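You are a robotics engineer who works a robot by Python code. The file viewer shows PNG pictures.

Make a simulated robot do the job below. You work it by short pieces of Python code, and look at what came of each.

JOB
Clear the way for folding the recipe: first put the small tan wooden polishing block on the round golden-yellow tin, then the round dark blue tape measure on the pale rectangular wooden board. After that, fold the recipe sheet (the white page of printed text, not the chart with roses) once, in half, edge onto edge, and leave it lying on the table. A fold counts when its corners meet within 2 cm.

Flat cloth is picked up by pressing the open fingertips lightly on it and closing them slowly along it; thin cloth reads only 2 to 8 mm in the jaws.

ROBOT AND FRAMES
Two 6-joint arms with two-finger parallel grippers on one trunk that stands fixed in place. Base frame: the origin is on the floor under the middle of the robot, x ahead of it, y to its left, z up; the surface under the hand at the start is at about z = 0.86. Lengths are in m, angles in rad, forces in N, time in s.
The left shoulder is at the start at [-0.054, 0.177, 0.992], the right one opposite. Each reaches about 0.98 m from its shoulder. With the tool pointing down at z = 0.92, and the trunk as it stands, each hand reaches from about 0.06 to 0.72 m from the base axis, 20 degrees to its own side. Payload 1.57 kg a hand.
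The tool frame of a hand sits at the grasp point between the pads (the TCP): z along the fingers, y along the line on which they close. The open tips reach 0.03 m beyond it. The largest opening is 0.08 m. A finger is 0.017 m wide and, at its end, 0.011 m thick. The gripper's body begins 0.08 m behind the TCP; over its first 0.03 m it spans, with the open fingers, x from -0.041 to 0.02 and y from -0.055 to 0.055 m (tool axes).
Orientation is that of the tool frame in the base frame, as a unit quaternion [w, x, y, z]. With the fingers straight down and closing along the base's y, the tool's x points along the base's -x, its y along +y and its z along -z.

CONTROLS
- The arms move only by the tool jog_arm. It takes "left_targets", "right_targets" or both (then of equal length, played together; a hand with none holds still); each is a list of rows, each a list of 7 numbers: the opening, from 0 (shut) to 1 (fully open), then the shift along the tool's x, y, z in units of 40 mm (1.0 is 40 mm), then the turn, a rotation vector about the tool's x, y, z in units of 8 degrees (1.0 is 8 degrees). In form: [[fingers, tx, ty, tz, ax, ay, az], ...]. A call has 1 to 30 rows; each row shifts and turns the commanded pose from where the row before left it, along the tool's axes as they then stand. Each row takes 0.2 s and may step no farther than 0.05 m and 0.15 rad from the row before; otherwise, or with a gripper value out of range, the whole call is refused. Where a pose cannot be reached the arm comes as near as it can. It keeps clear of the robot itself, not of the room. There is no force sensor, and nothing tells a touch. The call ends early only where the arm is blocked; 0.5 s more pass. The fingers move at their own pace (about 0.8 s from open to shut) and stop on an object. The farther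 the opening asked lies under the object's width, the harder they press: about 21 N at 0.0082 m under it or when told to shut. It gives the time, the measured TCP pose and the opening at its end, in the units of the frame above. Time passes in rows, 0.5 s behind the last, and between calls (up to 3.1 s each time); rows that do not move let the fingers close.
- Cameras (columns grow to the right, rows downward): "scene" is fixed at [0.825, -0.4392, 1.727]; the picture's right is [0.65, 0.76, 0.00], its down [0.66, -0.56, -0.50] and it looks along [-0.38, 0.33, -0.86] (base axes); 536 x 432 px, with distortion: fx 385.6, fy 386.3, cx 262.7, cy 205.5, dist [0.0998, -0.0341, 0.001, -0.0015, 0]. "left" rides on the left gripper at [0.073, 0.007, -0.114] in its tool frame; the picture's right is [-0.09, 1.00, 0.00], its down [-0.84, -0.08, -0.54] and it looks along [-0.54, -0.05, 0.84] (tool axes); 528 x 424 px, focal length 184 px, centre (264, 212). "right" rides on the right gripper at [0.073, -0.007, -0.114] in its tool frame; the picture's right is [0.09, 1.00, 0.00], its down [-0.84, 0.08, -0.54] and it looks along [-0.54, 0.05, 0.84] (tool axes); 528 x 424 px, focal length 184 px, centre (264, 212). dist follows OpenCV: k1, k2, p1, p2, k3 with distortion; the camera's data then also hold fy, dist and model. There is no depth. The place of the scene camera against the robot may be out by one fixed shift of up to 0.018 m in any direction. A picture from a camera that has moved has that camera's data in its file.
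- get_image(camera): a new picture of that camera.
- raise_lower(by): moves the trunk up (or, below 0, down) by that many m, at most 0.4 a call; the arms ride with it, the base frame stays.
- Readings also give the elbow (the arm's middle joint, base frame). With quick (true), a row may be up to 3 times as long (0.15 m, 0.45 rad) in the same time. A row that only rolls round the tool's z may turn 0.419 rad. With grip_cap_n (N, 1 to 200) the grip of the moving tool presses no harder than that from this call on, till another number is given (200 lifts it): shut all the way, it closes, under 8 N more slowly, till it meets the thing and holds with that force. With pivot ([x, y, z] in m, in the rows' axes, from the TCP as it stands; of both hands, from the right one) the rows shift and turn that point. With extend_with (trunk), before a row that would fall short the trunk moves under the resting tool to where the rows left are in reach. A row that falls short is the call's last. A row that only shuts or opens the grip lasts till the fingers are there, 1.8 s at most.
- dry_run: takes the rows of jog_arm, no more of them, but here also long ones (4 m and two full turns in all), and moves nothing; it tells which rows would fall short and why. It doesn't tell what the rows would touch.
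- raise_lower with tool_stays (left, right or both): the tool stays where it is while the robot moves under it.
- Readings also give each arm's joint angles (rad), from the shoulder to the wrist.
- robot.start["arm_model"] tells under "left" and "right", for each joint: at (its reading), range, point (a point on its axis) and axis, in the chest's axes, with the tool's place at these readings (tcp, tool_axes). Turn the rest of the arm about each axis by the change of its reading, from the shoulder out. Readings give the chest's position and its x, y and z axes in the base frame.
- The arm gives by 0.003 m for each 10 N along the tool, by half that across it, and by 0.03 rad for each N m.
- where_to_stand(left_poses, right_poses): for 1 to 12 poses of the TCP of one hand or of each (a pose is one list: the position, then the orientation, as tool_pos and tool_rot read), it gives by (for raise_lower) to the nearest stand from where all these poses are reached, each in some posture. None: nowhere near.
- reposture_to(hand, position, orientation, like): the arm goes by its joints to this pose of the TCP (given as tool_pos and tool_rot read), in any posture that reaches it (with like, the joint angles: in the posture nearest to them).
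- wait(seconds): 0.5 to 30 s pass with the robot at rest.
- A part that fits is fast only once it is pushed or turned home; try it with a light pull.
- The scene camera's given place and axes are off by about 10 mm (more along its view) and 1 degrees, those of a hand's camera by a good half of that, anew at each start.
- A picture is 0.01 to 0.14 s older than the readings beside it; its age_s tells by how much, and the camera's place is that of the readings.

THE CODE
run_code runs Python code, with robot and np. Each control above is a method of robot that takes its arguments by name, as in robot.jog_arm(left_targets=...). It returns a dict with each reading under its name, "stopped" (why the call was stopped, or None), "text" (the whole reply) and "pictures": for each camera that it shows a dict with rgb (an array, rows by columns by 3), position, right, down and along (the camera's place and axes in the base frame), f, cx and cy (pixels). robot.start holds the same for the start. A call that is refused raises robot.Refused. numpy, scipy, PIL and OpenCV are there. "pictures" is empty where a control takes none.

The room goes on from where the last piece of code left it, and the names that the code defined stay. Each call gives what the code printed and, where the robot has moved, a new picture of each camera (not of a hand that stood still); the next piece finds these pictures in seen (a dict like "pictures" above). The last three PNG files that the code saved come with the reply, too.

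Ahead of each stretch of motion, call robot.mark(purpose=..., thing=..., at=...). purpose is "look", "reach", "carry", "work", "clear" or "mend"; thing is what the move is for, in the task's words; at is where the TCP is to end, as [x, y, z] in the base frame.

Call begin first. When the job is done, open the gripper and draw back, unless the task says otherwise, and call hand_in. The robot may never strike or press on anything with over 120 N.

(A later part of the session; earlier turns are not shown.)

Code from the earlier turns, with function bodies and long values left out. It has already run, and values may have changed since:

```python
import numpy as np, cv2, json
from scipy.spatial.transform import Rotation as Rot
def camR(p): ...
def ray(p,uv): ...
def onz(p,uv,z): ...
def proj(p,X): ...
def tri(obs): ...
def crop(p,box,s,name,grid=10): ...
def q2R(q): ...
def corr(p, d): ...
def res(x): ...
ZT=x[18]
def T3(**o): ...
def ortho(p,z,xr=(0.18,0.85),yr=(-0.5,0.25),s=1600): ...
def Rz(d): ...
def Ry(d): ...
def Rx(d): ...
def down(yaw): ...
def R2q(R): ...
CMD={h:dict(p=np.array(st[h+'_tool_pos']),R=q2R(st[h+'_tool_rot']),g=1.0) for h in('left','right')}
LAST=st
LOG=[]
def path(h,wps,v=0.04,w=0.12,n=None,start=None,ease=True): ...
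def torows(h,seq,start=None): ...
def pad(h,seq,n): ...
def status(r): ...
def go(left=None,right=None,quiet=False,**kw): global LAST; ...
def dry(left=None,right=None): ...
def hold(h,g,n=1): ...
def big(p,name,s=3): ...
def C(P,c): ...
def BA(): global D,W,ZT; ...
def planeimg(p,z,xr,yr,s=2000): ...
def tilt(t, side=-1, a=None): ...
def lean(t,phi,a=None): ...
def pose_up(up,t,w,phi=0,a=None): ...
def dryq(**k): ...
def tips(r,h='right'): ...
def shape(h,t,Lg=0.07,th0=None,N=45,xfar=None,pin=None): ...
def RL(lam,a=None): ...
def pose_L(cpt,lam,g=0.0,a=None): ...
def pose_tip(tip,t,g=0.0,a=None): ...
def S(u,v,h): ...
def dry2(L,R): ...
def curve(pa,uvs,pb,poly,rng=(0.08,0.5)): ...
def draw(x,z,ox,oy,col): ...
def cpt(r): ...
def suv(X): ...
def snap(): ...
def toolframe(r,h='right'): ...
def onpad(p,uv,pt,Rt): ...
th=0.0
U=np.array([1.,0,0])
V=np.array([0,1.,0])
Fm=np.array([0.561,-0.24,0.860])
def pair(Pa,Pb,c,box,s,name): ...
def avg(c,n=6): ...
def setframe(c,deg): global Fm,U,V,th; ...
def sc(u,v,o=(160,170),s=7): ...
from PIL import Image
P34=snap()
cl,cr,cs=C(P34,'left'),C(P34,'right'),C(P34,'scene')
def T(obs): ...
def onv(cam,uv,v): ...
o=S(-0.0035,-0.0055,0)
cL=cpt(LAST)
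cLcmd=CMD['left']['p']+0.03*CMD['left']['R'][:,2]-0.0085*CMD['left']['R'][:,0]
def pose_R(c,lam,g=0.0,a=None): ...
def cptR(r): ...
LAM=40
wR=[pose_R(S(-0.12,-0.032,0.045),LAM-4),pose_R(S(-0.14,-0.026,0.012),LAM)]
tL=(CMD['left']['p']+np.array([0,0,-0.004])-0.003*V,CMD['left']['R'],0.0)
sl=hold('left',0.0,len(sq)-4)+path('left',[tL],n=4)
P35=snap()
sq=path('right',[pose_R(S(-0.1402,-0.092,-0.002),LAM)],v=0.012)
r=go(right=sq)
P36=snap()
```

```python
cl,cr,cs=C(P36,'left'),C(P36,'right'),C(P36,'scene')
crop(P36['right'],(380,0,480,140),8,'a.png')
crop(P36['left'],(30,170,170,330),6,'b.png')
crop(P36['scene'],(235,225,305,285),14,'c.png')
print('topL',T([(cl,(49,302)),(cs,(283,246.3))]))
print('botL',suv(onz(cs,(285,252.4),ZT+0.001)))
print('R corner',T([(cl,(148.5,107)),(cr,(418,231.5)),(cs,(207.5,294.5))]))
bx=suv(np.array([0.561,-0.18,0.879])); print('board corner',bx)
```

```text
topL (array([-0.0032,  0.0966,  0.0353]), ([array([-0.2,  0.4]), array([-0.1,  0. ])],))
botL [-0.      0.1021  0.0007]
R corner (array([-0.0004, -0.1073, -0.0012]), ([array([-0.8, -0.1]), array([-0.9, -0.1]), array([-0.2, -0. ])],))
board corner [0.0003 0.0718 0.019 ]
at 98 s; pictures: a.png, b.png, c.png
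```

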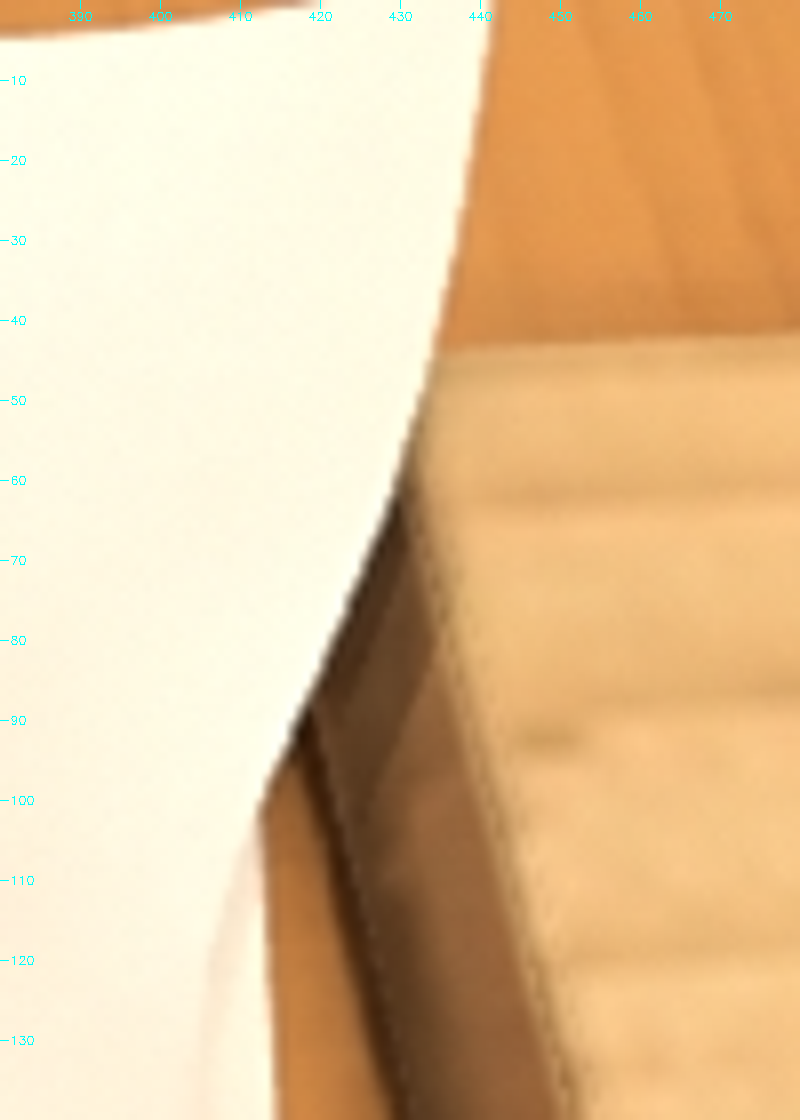

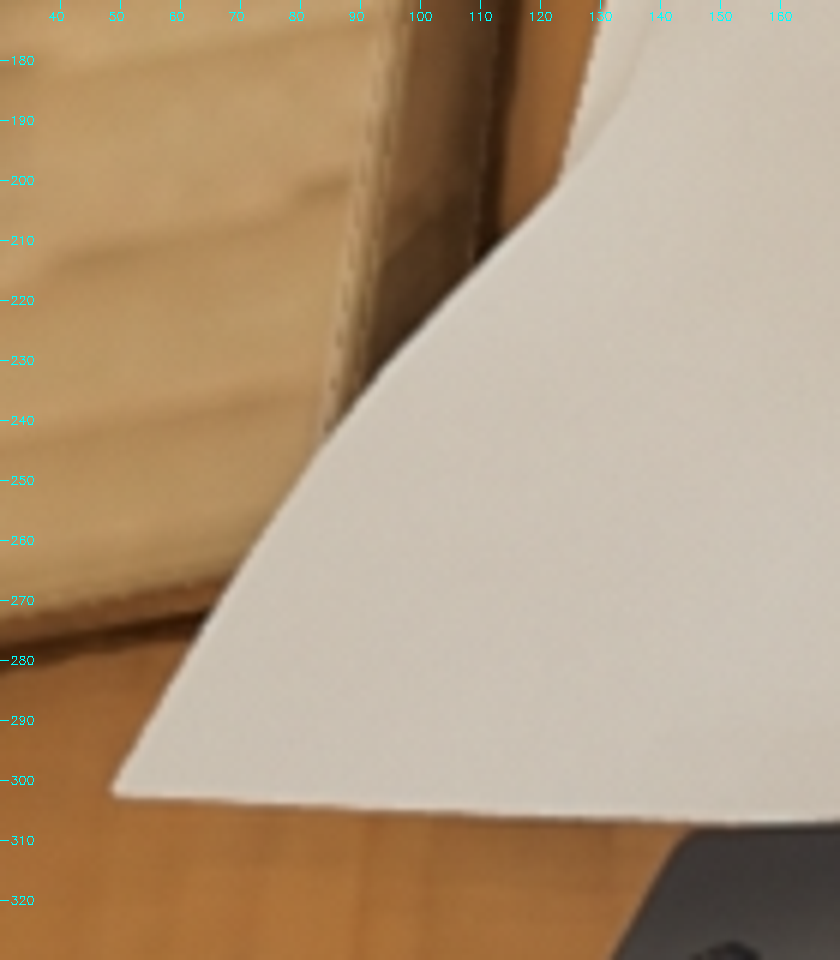

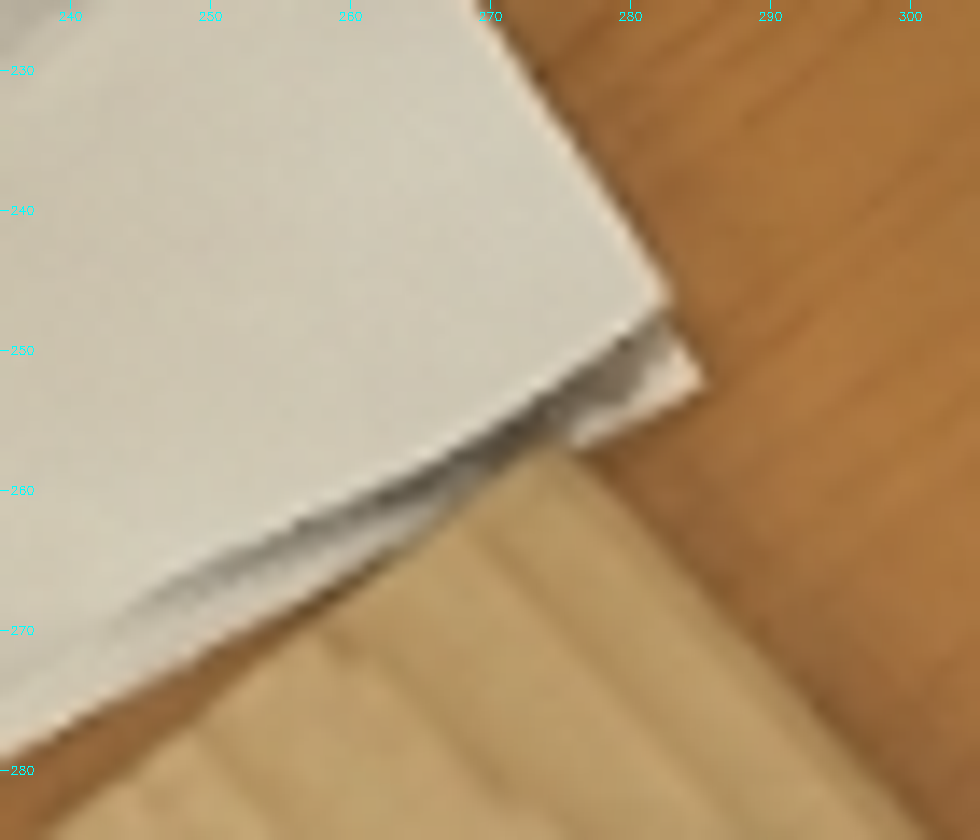

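```python
RLc=CMD['left']['R']
def pL(u,v,h): return (S(u,v,h)+0.0085*RLc[:,0]-0.03*RLc[:,2],RLc,0.0)
print(suv(CMD['left']['p']+0.03*RLc[:,2]-0.0085*RLc[:,0]))
sl=path('left',[pL(-0.140,0.0148,-0.003)],n=1,ease=False)
sr=path('right',[pose_R(S(-0.1395,-0.088,-0.003),LAM)],n=1,ease=False)
sl+=path('left',[pL(-0.161,0.0148,-0.003)],n=4,start=sl[-1])
sr+=path('right',[pose_R(S(-0.1605,-0.088,-0.003),LAM)],n=4,start=sr[-1])
robot.mark(purpose='work',thing='recipe sheet (draw it clear of the board)',at=[float(x) for x in sl[-1][0]])
r=go(left=sl,right=sr)
print(suv(cpt(r)),suv(cptR(r)))
P37=snap()
big(P37['right'],'a.png',2); big(P37['left'],'b.png',2); crop(P37['scene'],(170,190,300,310),7,'c.png')
```

```text
[-0.1398  0.0138 -0.007 ]
left pos [ 0.3967 -0.1872  0.8864] err [2.5 2.6 3.6] rot err [-0.73  0.15  0.21] w 0.0001 q [-0.401, 0.482, 0.0, 2.274, 0.836, 1.262, 1.656]
right pos [ 0.3741 -0.3216  0.8896] err [ 2.1 -0.6  4.2] rot err [ 0.16 -0.32 -0.25] w 0.0 q [0.635, 0.401, 0.0, 2.236, 0.721, 1.765, 1.14]
t 99.7 stopped None chest [-0.0839, -0.0003, 0.9979]
[-0.1589  0.0175  0.0008] [-0.1581 -0.0881  0.0012]
at 100 s; pictures: scene, right, left, a.png, b.png, c.png
```

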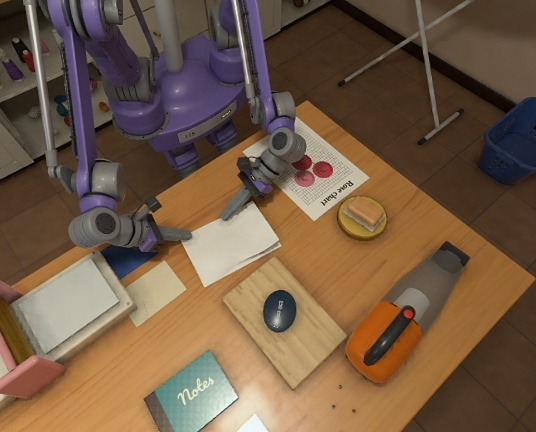

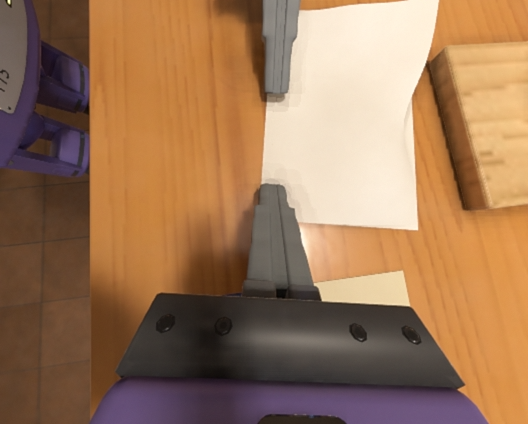

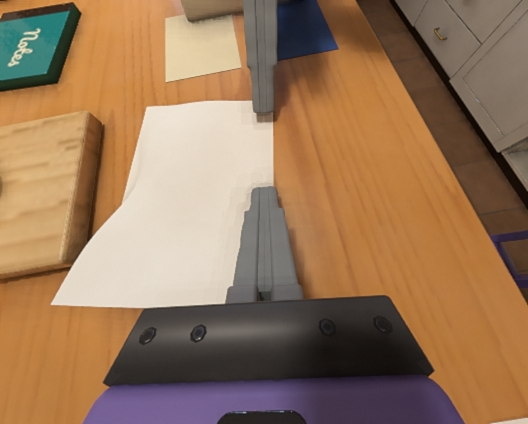

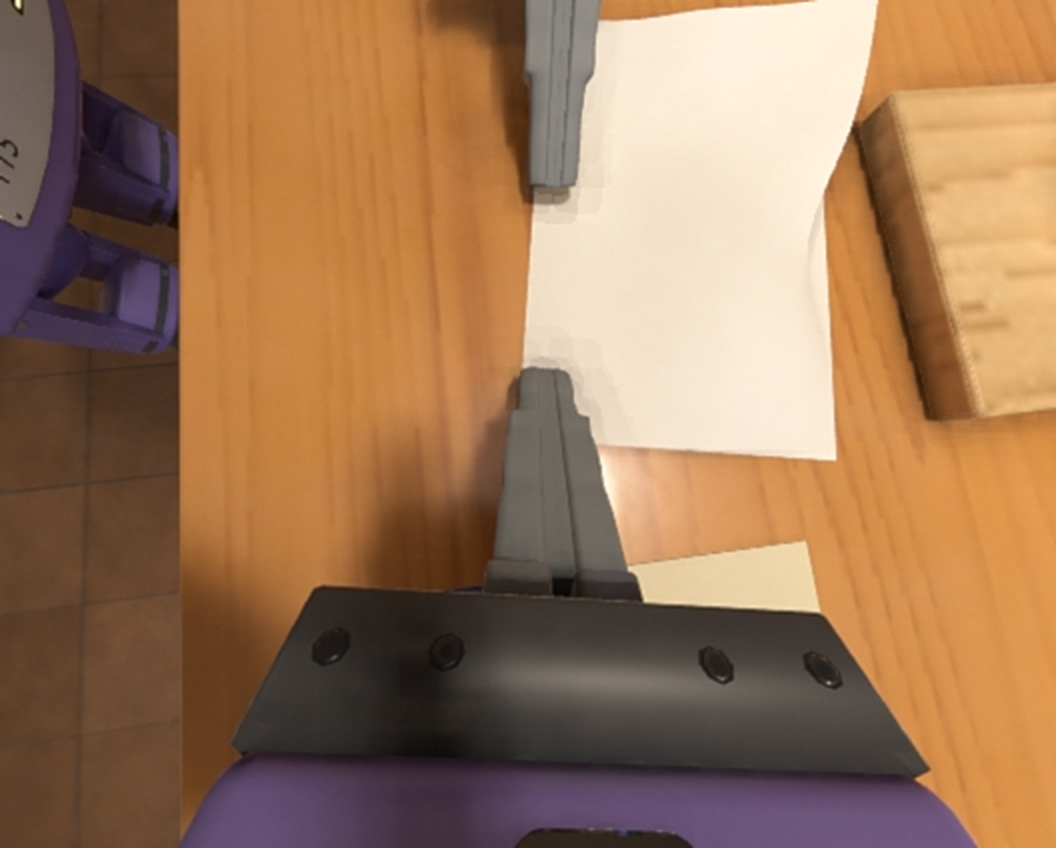

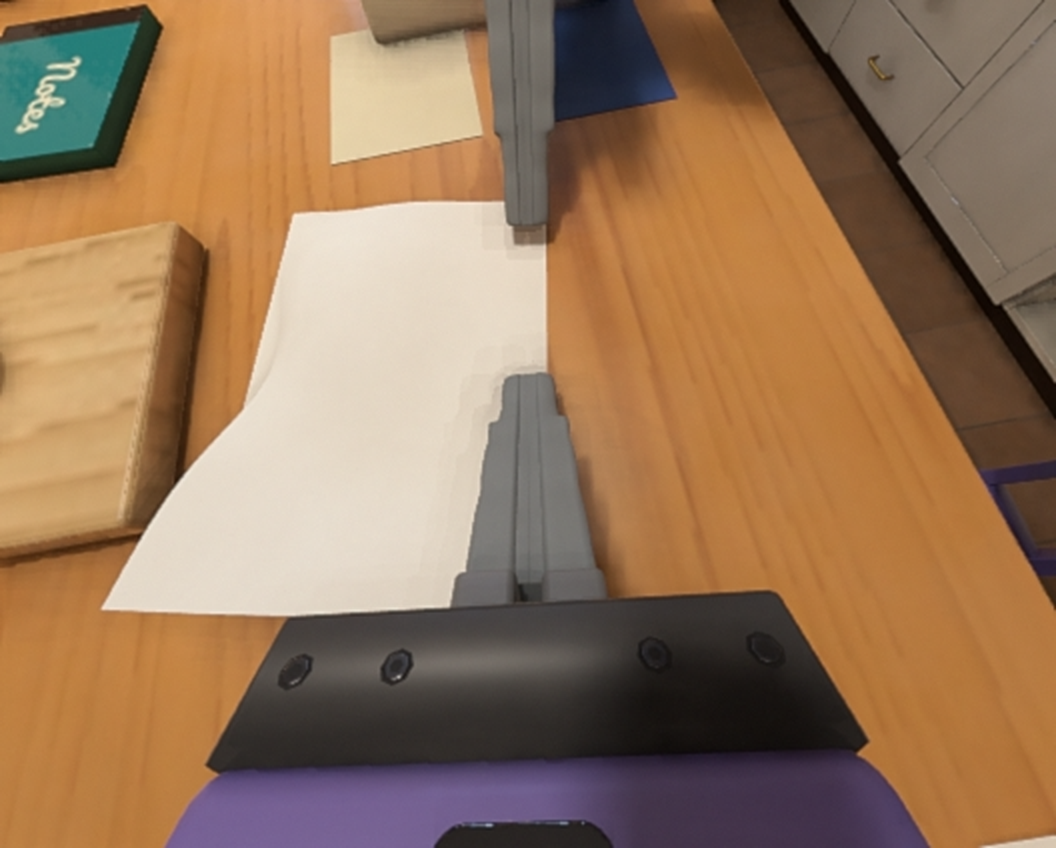

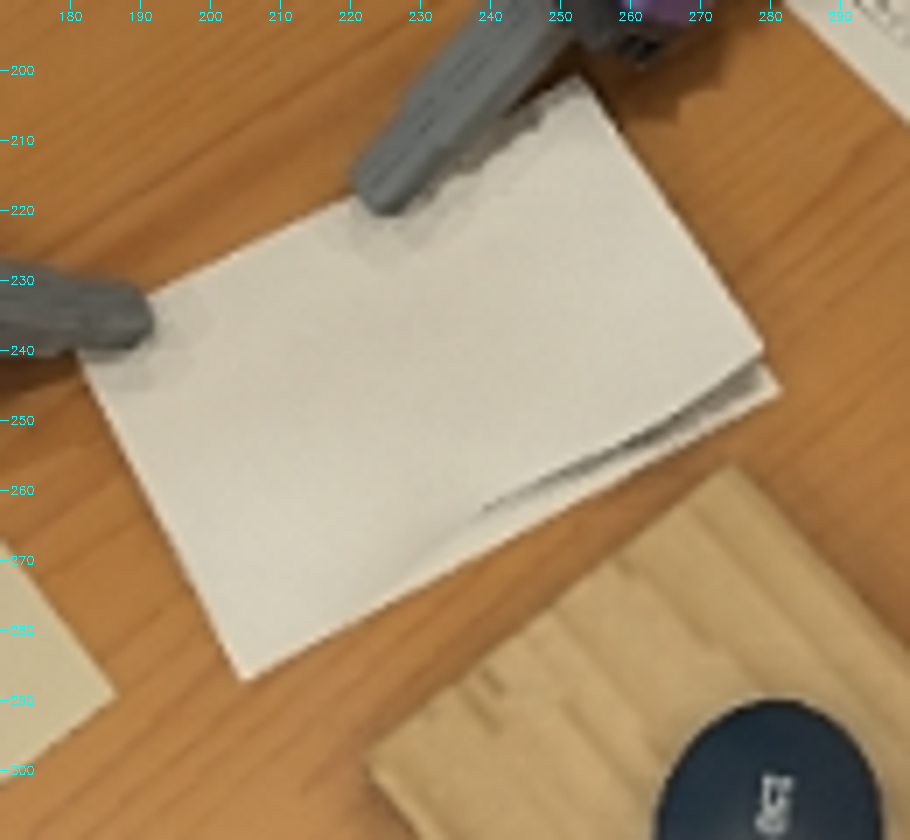

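```python
sr=path('right',[pose_R(S(-0.1595,-0.085,-0.007),LAM)],n=2,ease=False)
sl=hold('left',0.0,1)+path('left',[pL(-0.1595,0.094,-0.002)],v=0.012)
print(dry2(sl,pad('right',sr,len(sl))))
robot.mark(purpose='work',thing='fold of the recipe sheet',at=[float(x) for x in sl[-1][0]])
r=go(left=sl,right=sr)
print(suv(cpt(r)),suv(cptR(r)))
P38=snap()
big(P38['right'],'a.png',2); big(P38['left'],'b.png',2); crop(P38['scene'],(170,180,300,300),7,'c.png')
```

```text
every row is in reach
left pos [ 0.4081 -0.1124  0.8862] err [-1.7 -0.2  2.4] rot err [-0.93  0.39 -0.08] w 0.0001 q [-0.248, 0.456, 0.0, 2.286, 0.866, 1.386, 1.55]
right pos [ 0.3749 -0.3205  0.8892] err [ 1.4 -2.3  7.8] rot err [ 0.63 -0.31 -0.16] w 0.0 q [0.632, 0.403, 0.0, 2.239, 0.726, 1.768, 1.143]
t 102.0 stopped None chest [-0.0859, 0.0006, 0.9971]
[-0.1613  0.093   0.0007] [-0.1576 -0.0866  0.0009]
at 102 s; pictures: scene, left, a.png, b.png, c.png
```

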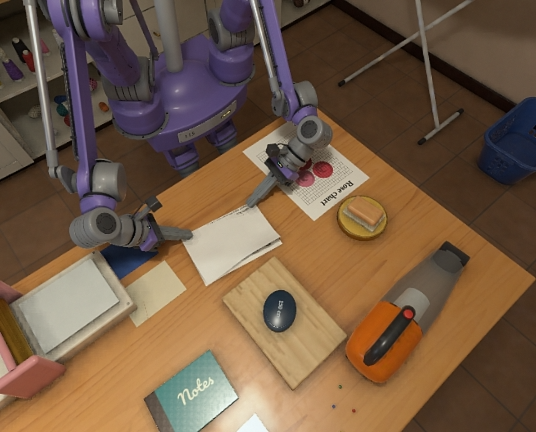

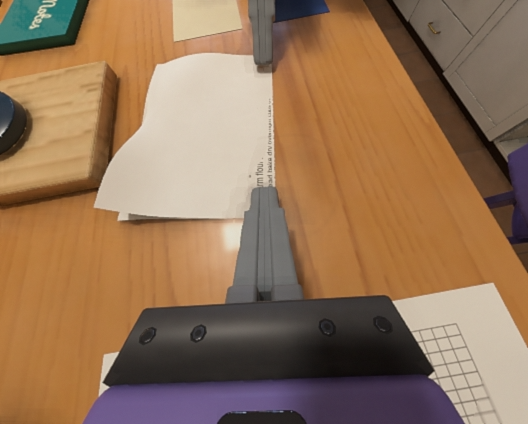

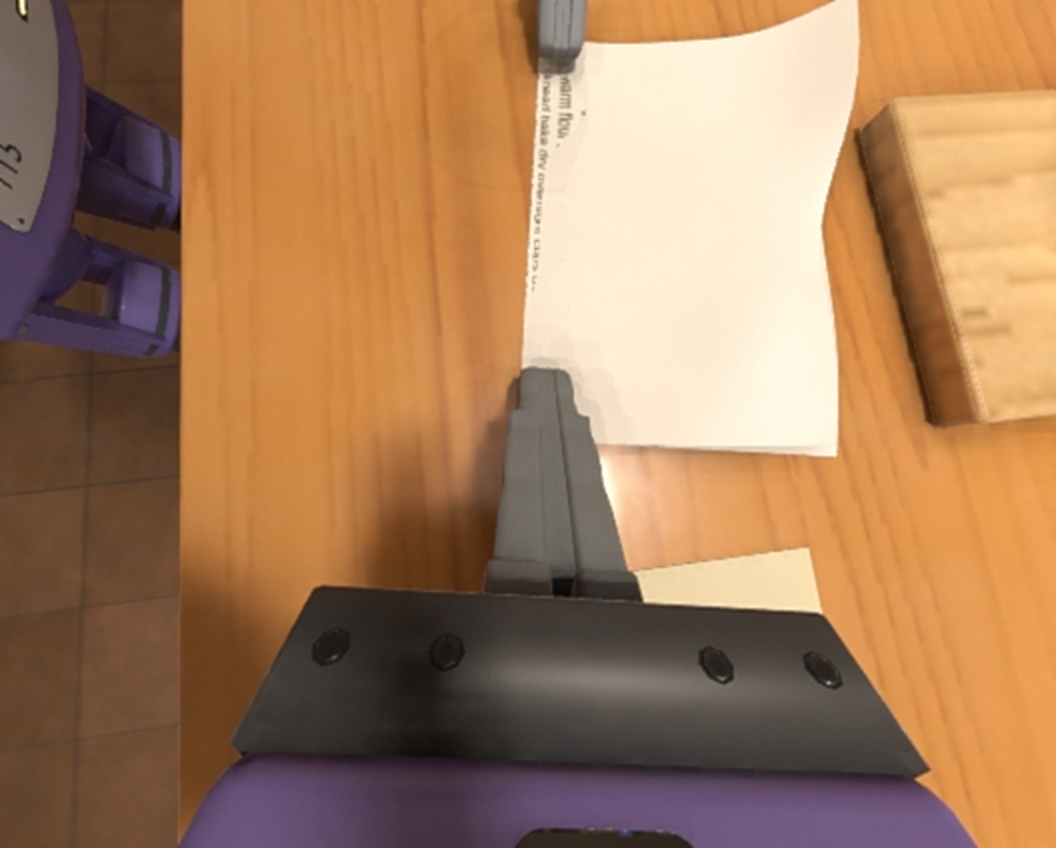

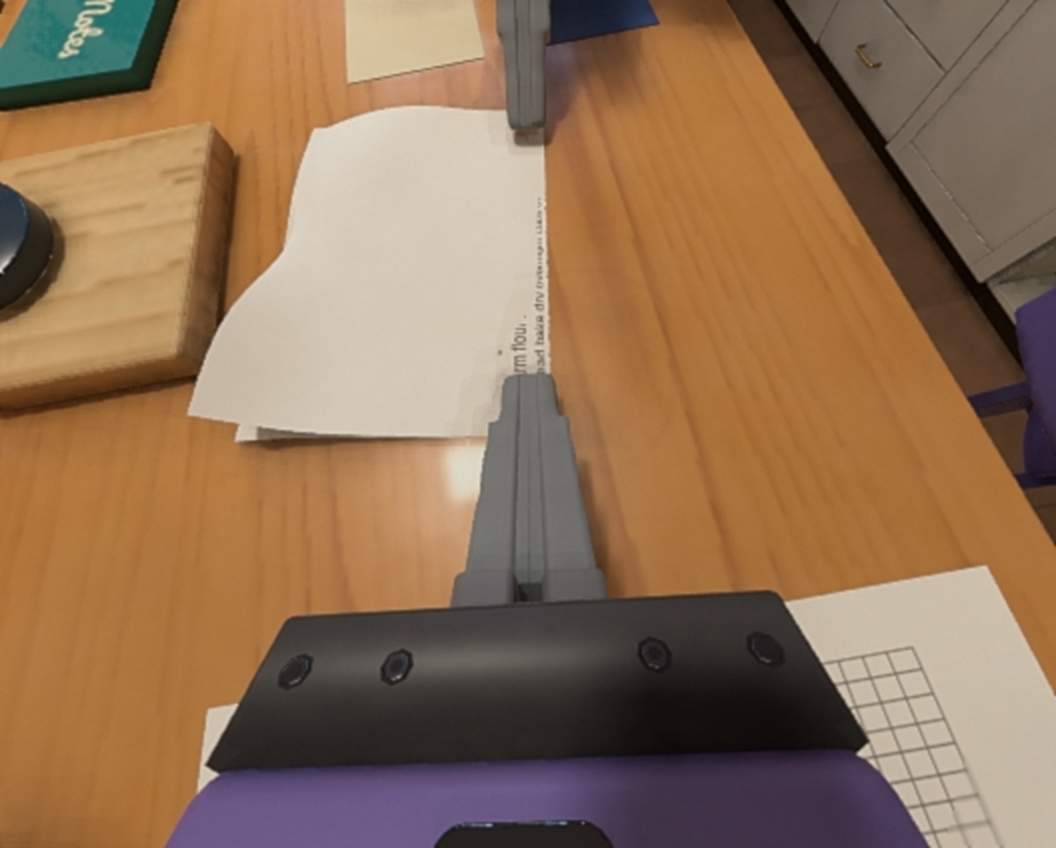

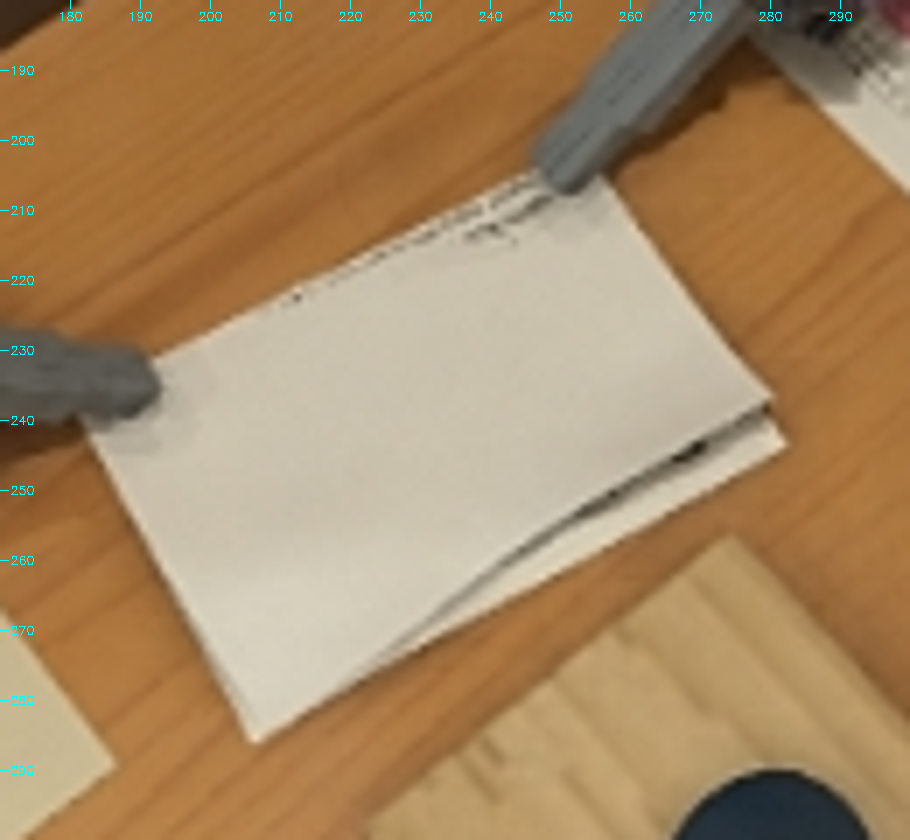

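```python
sl=path('left',[pL(-0.161,0.094,0.006),pL(-0.155,0.098,0.045)],v=0.015)
sr=hold('right',0.0,1)+path('right',[pose_R(S(-0.158,-0.086,-0.002),LAM)],n=2,ease=False)
robot.mark(purpose='clear',thing='recipe sheet',at=[float(x) for x in sl[-1][0]])
r=go(left=sl,right=sr)
print(suv(cpt(r)),suv(cptR(r)))
P39=snap()
big(P39['right'],'a.png',2); big(P39['left'],'b.png',2); crop(P39['scene'],(170,180,300,300),7,'c.png')
```

```text
left pos [ 0.4162 -0.1078  0.9302] err [ 1.3  1.2 -0.6] rot err [-0.12 -0.06  0.02] w 0.0001 q [-0.243, 0.363, 0.0, 2.149, 0.85, 1.384, 1.546]
right pos [ 0.3755 -0.3211  0.8893] err [ 0.7 -1.6  2.9] rot err [ 0.43 -0.14 -0.1 ] w 0.0 q [0.628, 0.405, 0.0, 2.234, 0.719, 1.77, 1.145]
t 104.2 stopped None chest [-0.0833, 0.0003, 0.9966]
[-0.1539  0.0994  0.0444] [-0.1569 -0.0872  0.001 ]
at 104 s; pictures: scene, left, a.png, b.png, c.png
```

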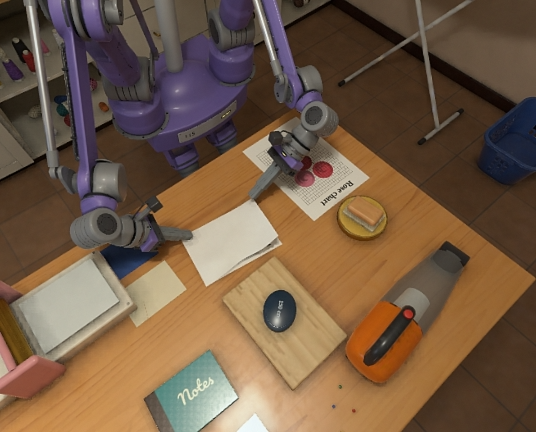

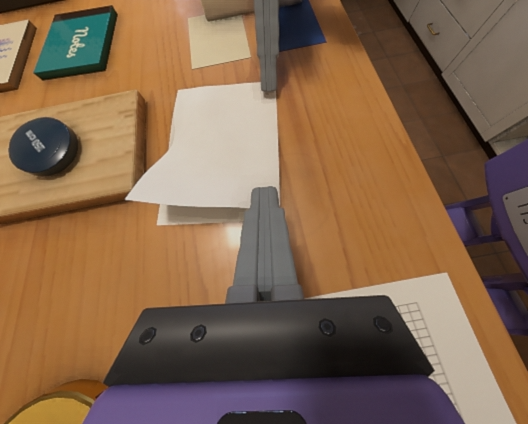

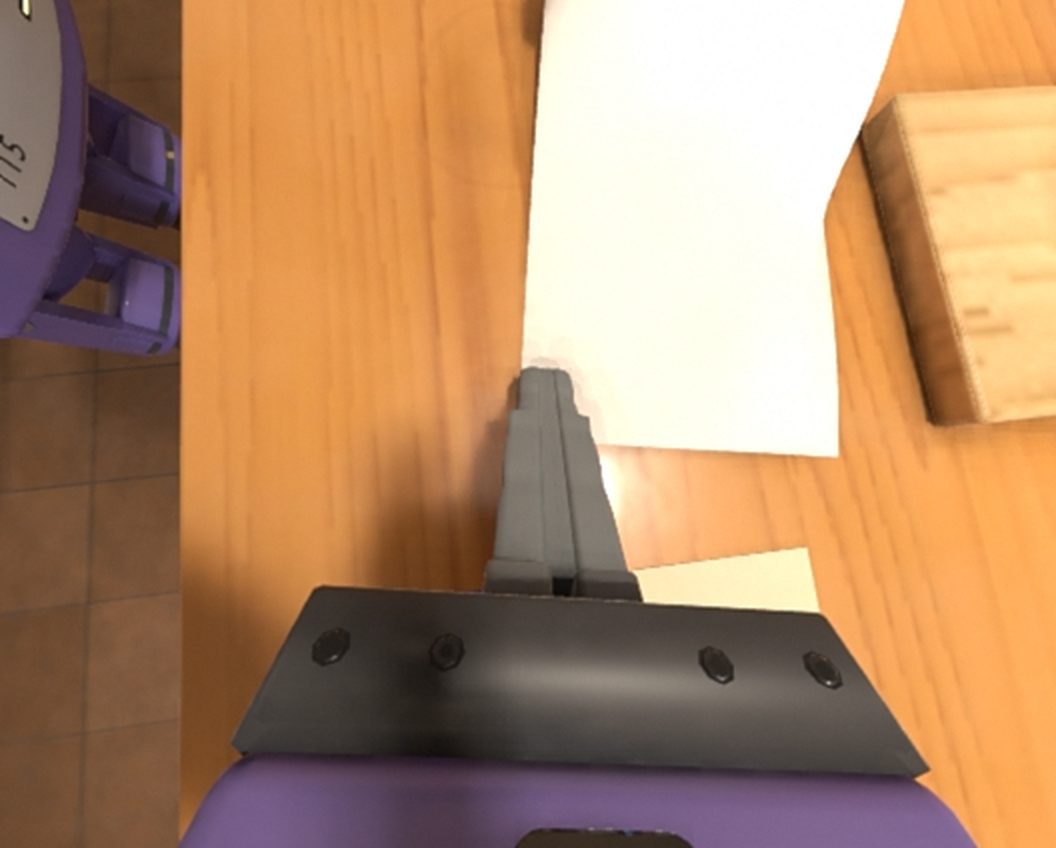

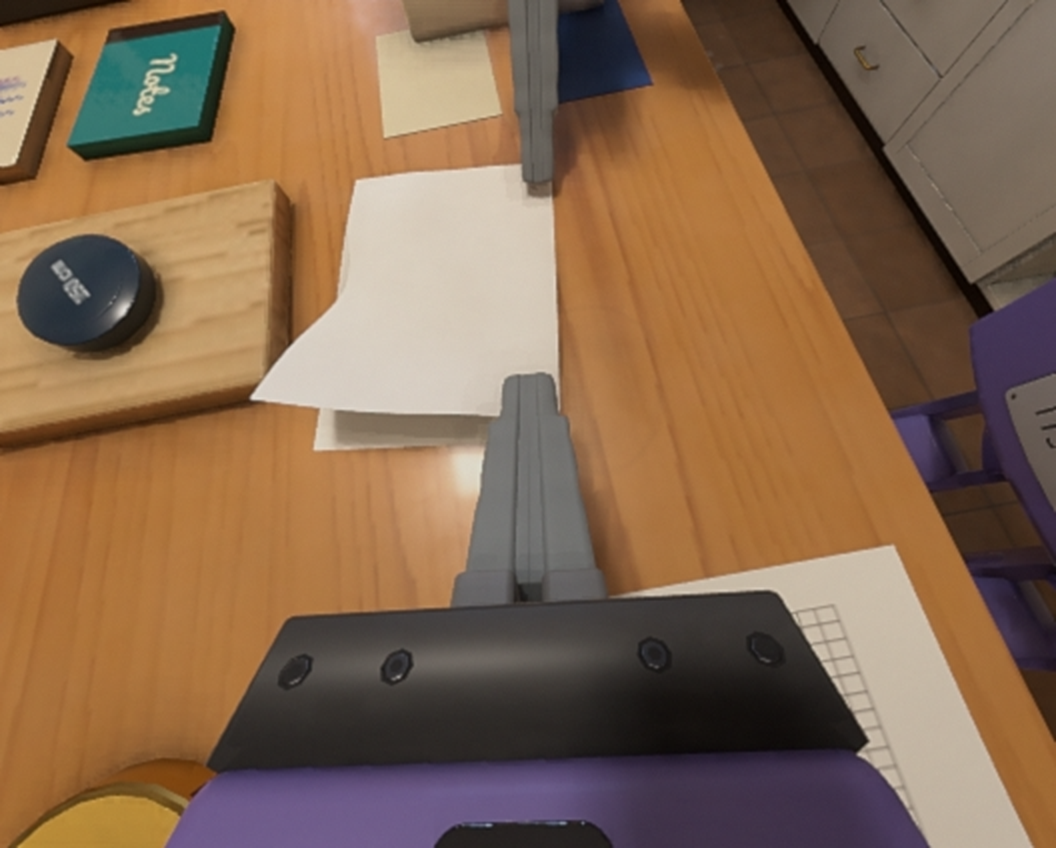

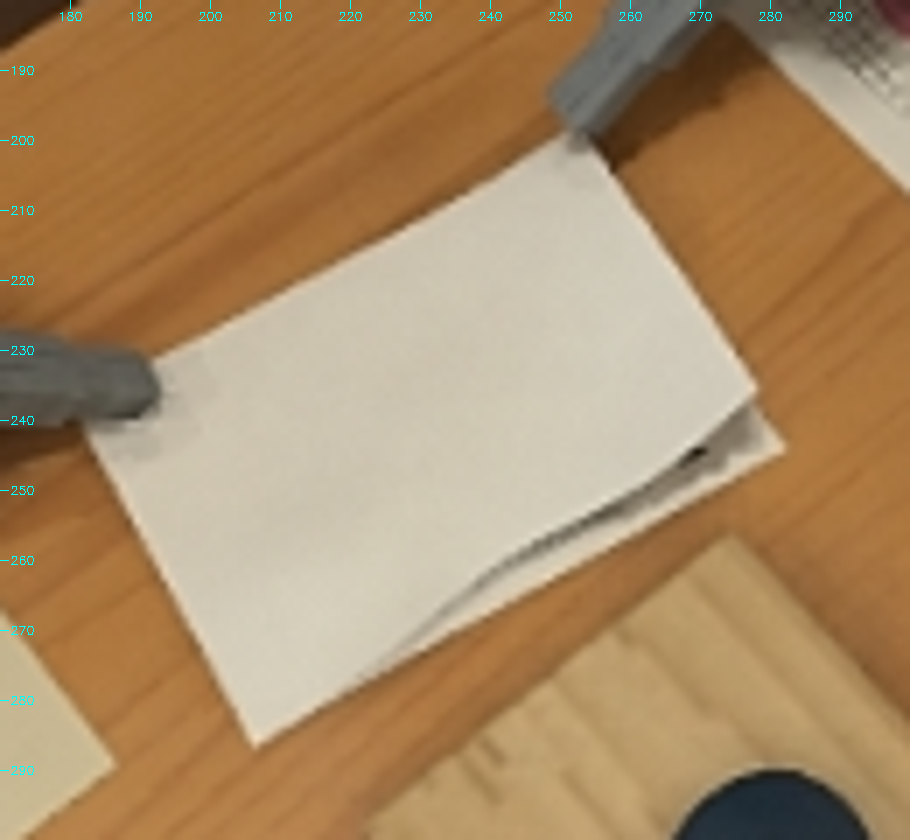

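```python
cl,cr,cs=C(P39,'left'),C(P39,'right'),C(P39,'scene')
print('topL',T([(cl,(125.5,199.8)),(cs,(278,235.6))]))
print('botL',T([(cl,(157,225)),(cs,(282,244))]))
print('notch',T([(cl,(168.5,150)),(cr,(412.5,108)),(cs,(242,260.5))]))
def enh(p,box,s,name,lo=1,hi=99.9,rng=None):
    x0,y0,x1,y1=box
    g=p['rgb'][y0:y1,x0:x1].astype('f4').mean(-1)
    a,b=rng if rng else np.percentile(g,[lo,hi])
    g=np.clip((cv2.resize(g,None,fx=s,fy=s,interpolation=cv2.INTER_CUBIC)-a)/(b-a),0,1)
    Image.fromarray((g*255).astype('u1')).save(name)
enh(P39['left'],(120,80,290,230),6,'a.png',rng=(170,215))
enh(P34['left'],(50,70,290,320),4,'b.png',rng=(90,220))
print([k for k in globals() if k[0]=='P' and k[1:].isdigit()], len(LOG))
```

```text
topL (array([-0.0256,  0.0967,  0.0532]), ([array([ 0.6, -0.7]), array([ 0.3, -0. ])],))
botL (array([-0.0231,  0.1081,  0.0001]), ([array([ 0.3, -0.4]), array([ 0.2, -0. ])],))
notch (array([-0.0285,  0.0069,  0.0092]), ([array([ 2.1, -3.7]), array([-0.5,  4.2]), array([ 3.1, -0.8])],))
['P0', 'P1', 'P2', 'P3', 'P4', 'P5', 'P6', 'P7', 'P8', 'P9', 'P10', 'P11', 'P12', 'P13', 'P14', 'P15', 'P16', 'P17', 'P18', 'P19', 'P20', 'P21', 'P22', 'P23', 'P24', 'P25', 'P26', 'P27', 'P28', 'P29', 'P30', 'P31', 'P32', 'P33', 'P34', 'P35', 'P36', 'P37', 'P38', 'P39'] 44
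at 104 s; pictures: a.png, b.png
```

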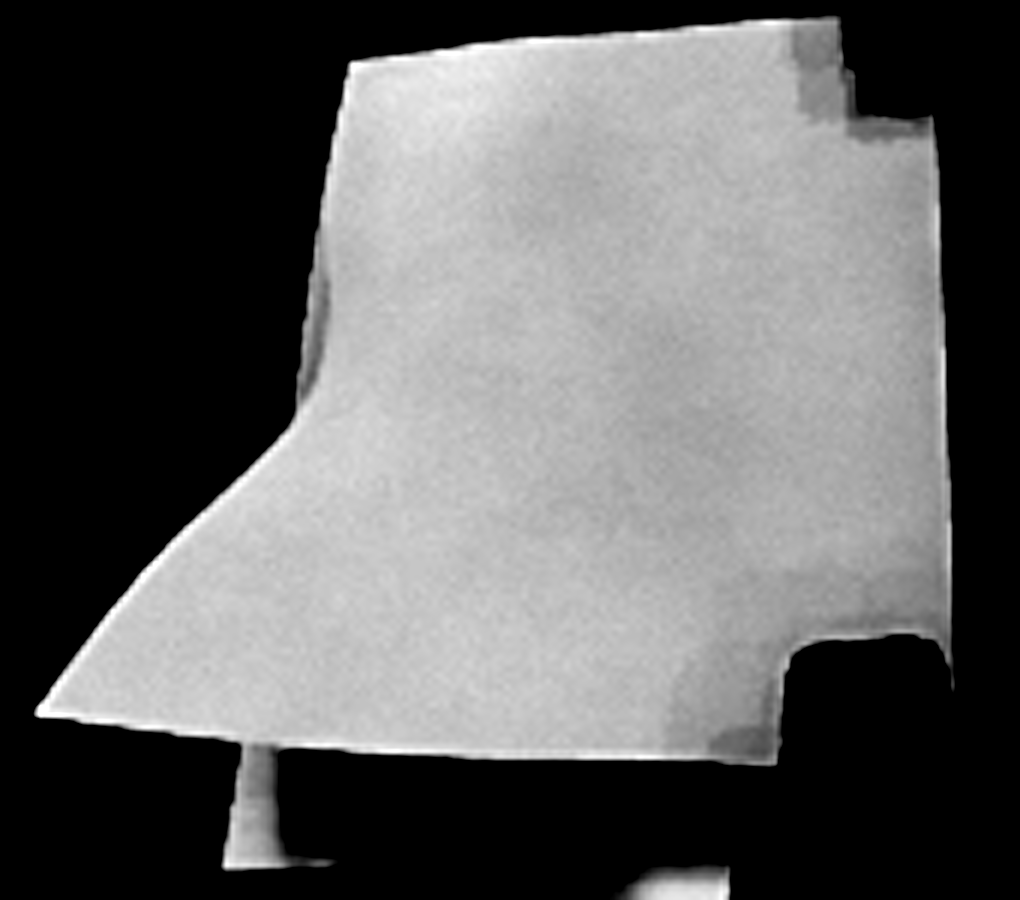

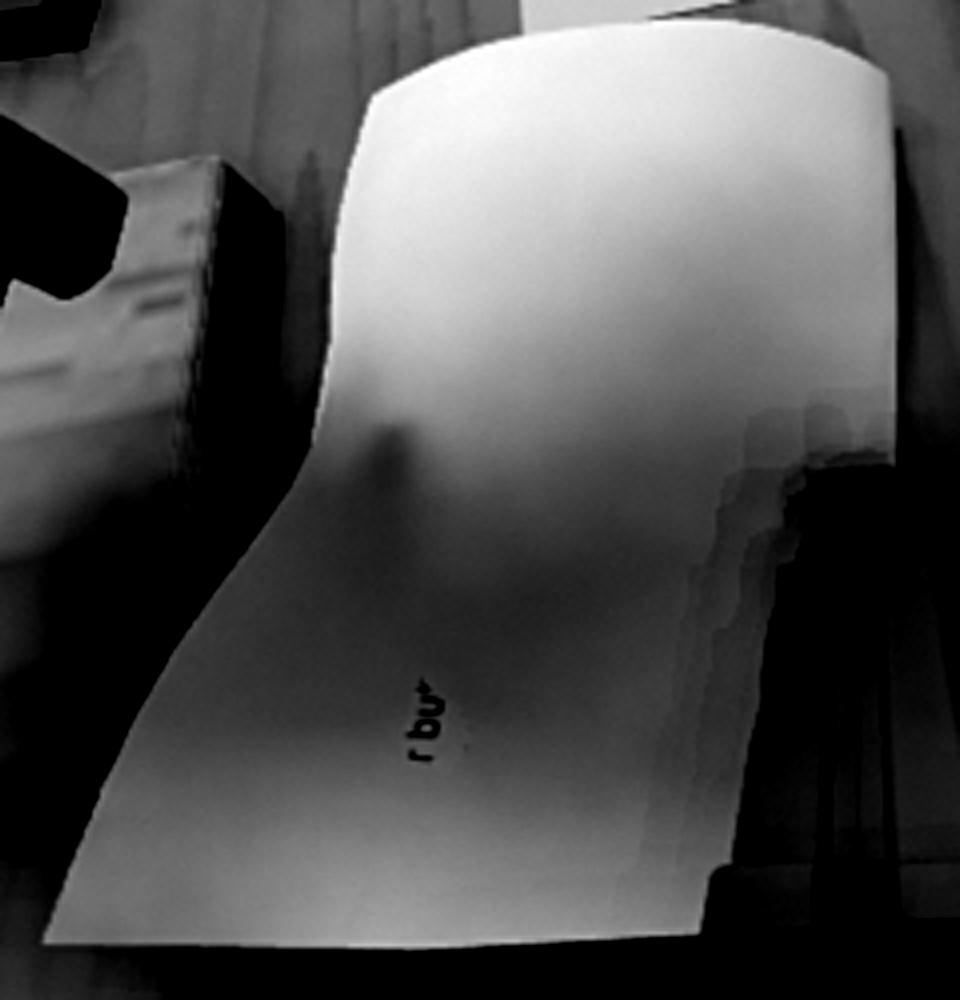

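```python
def sheetimg(ks,cam,cols=4,box=None,s=1):
    ims=[]
    for k in ks:
        P=globals()['P%d'%k]
        if cam not in P: continue
        a=P[cam]['rgb'].copy()
        if box: a=np.ascontiguousarray(a[box[1]:box[3],box[0]:box[2]])
        a=cv2.resize(a,None,fx=s,fy=s,interpolation=cv2.INTER_CUBIC)
        cv2.putText(a,str(k),(5,20),0,0.7,(0,255,255),2); ims.append(a)
    while len(ims)%cols: ims.append(np.zeros_like(ims[0]))
    return np.vstack([np.hstack(ims[i:i+cols]) for i in range(0,len(ims),cols)])
Image.fromarray(sheetimg(range(6,18),'right',4,(100,0,528,320),1)).save('a.png')
Image.fromarray(sheetimg(range(6,18),'left',4,(0,0,528,320),0.8)).save('b.png')
Image.fromarray(sheetimg(range(18,33),'right',4,(100,0,528,320),1)).save('c.png')
```

```text
at 104 s; pictures: a.png, b.png, c.png
```

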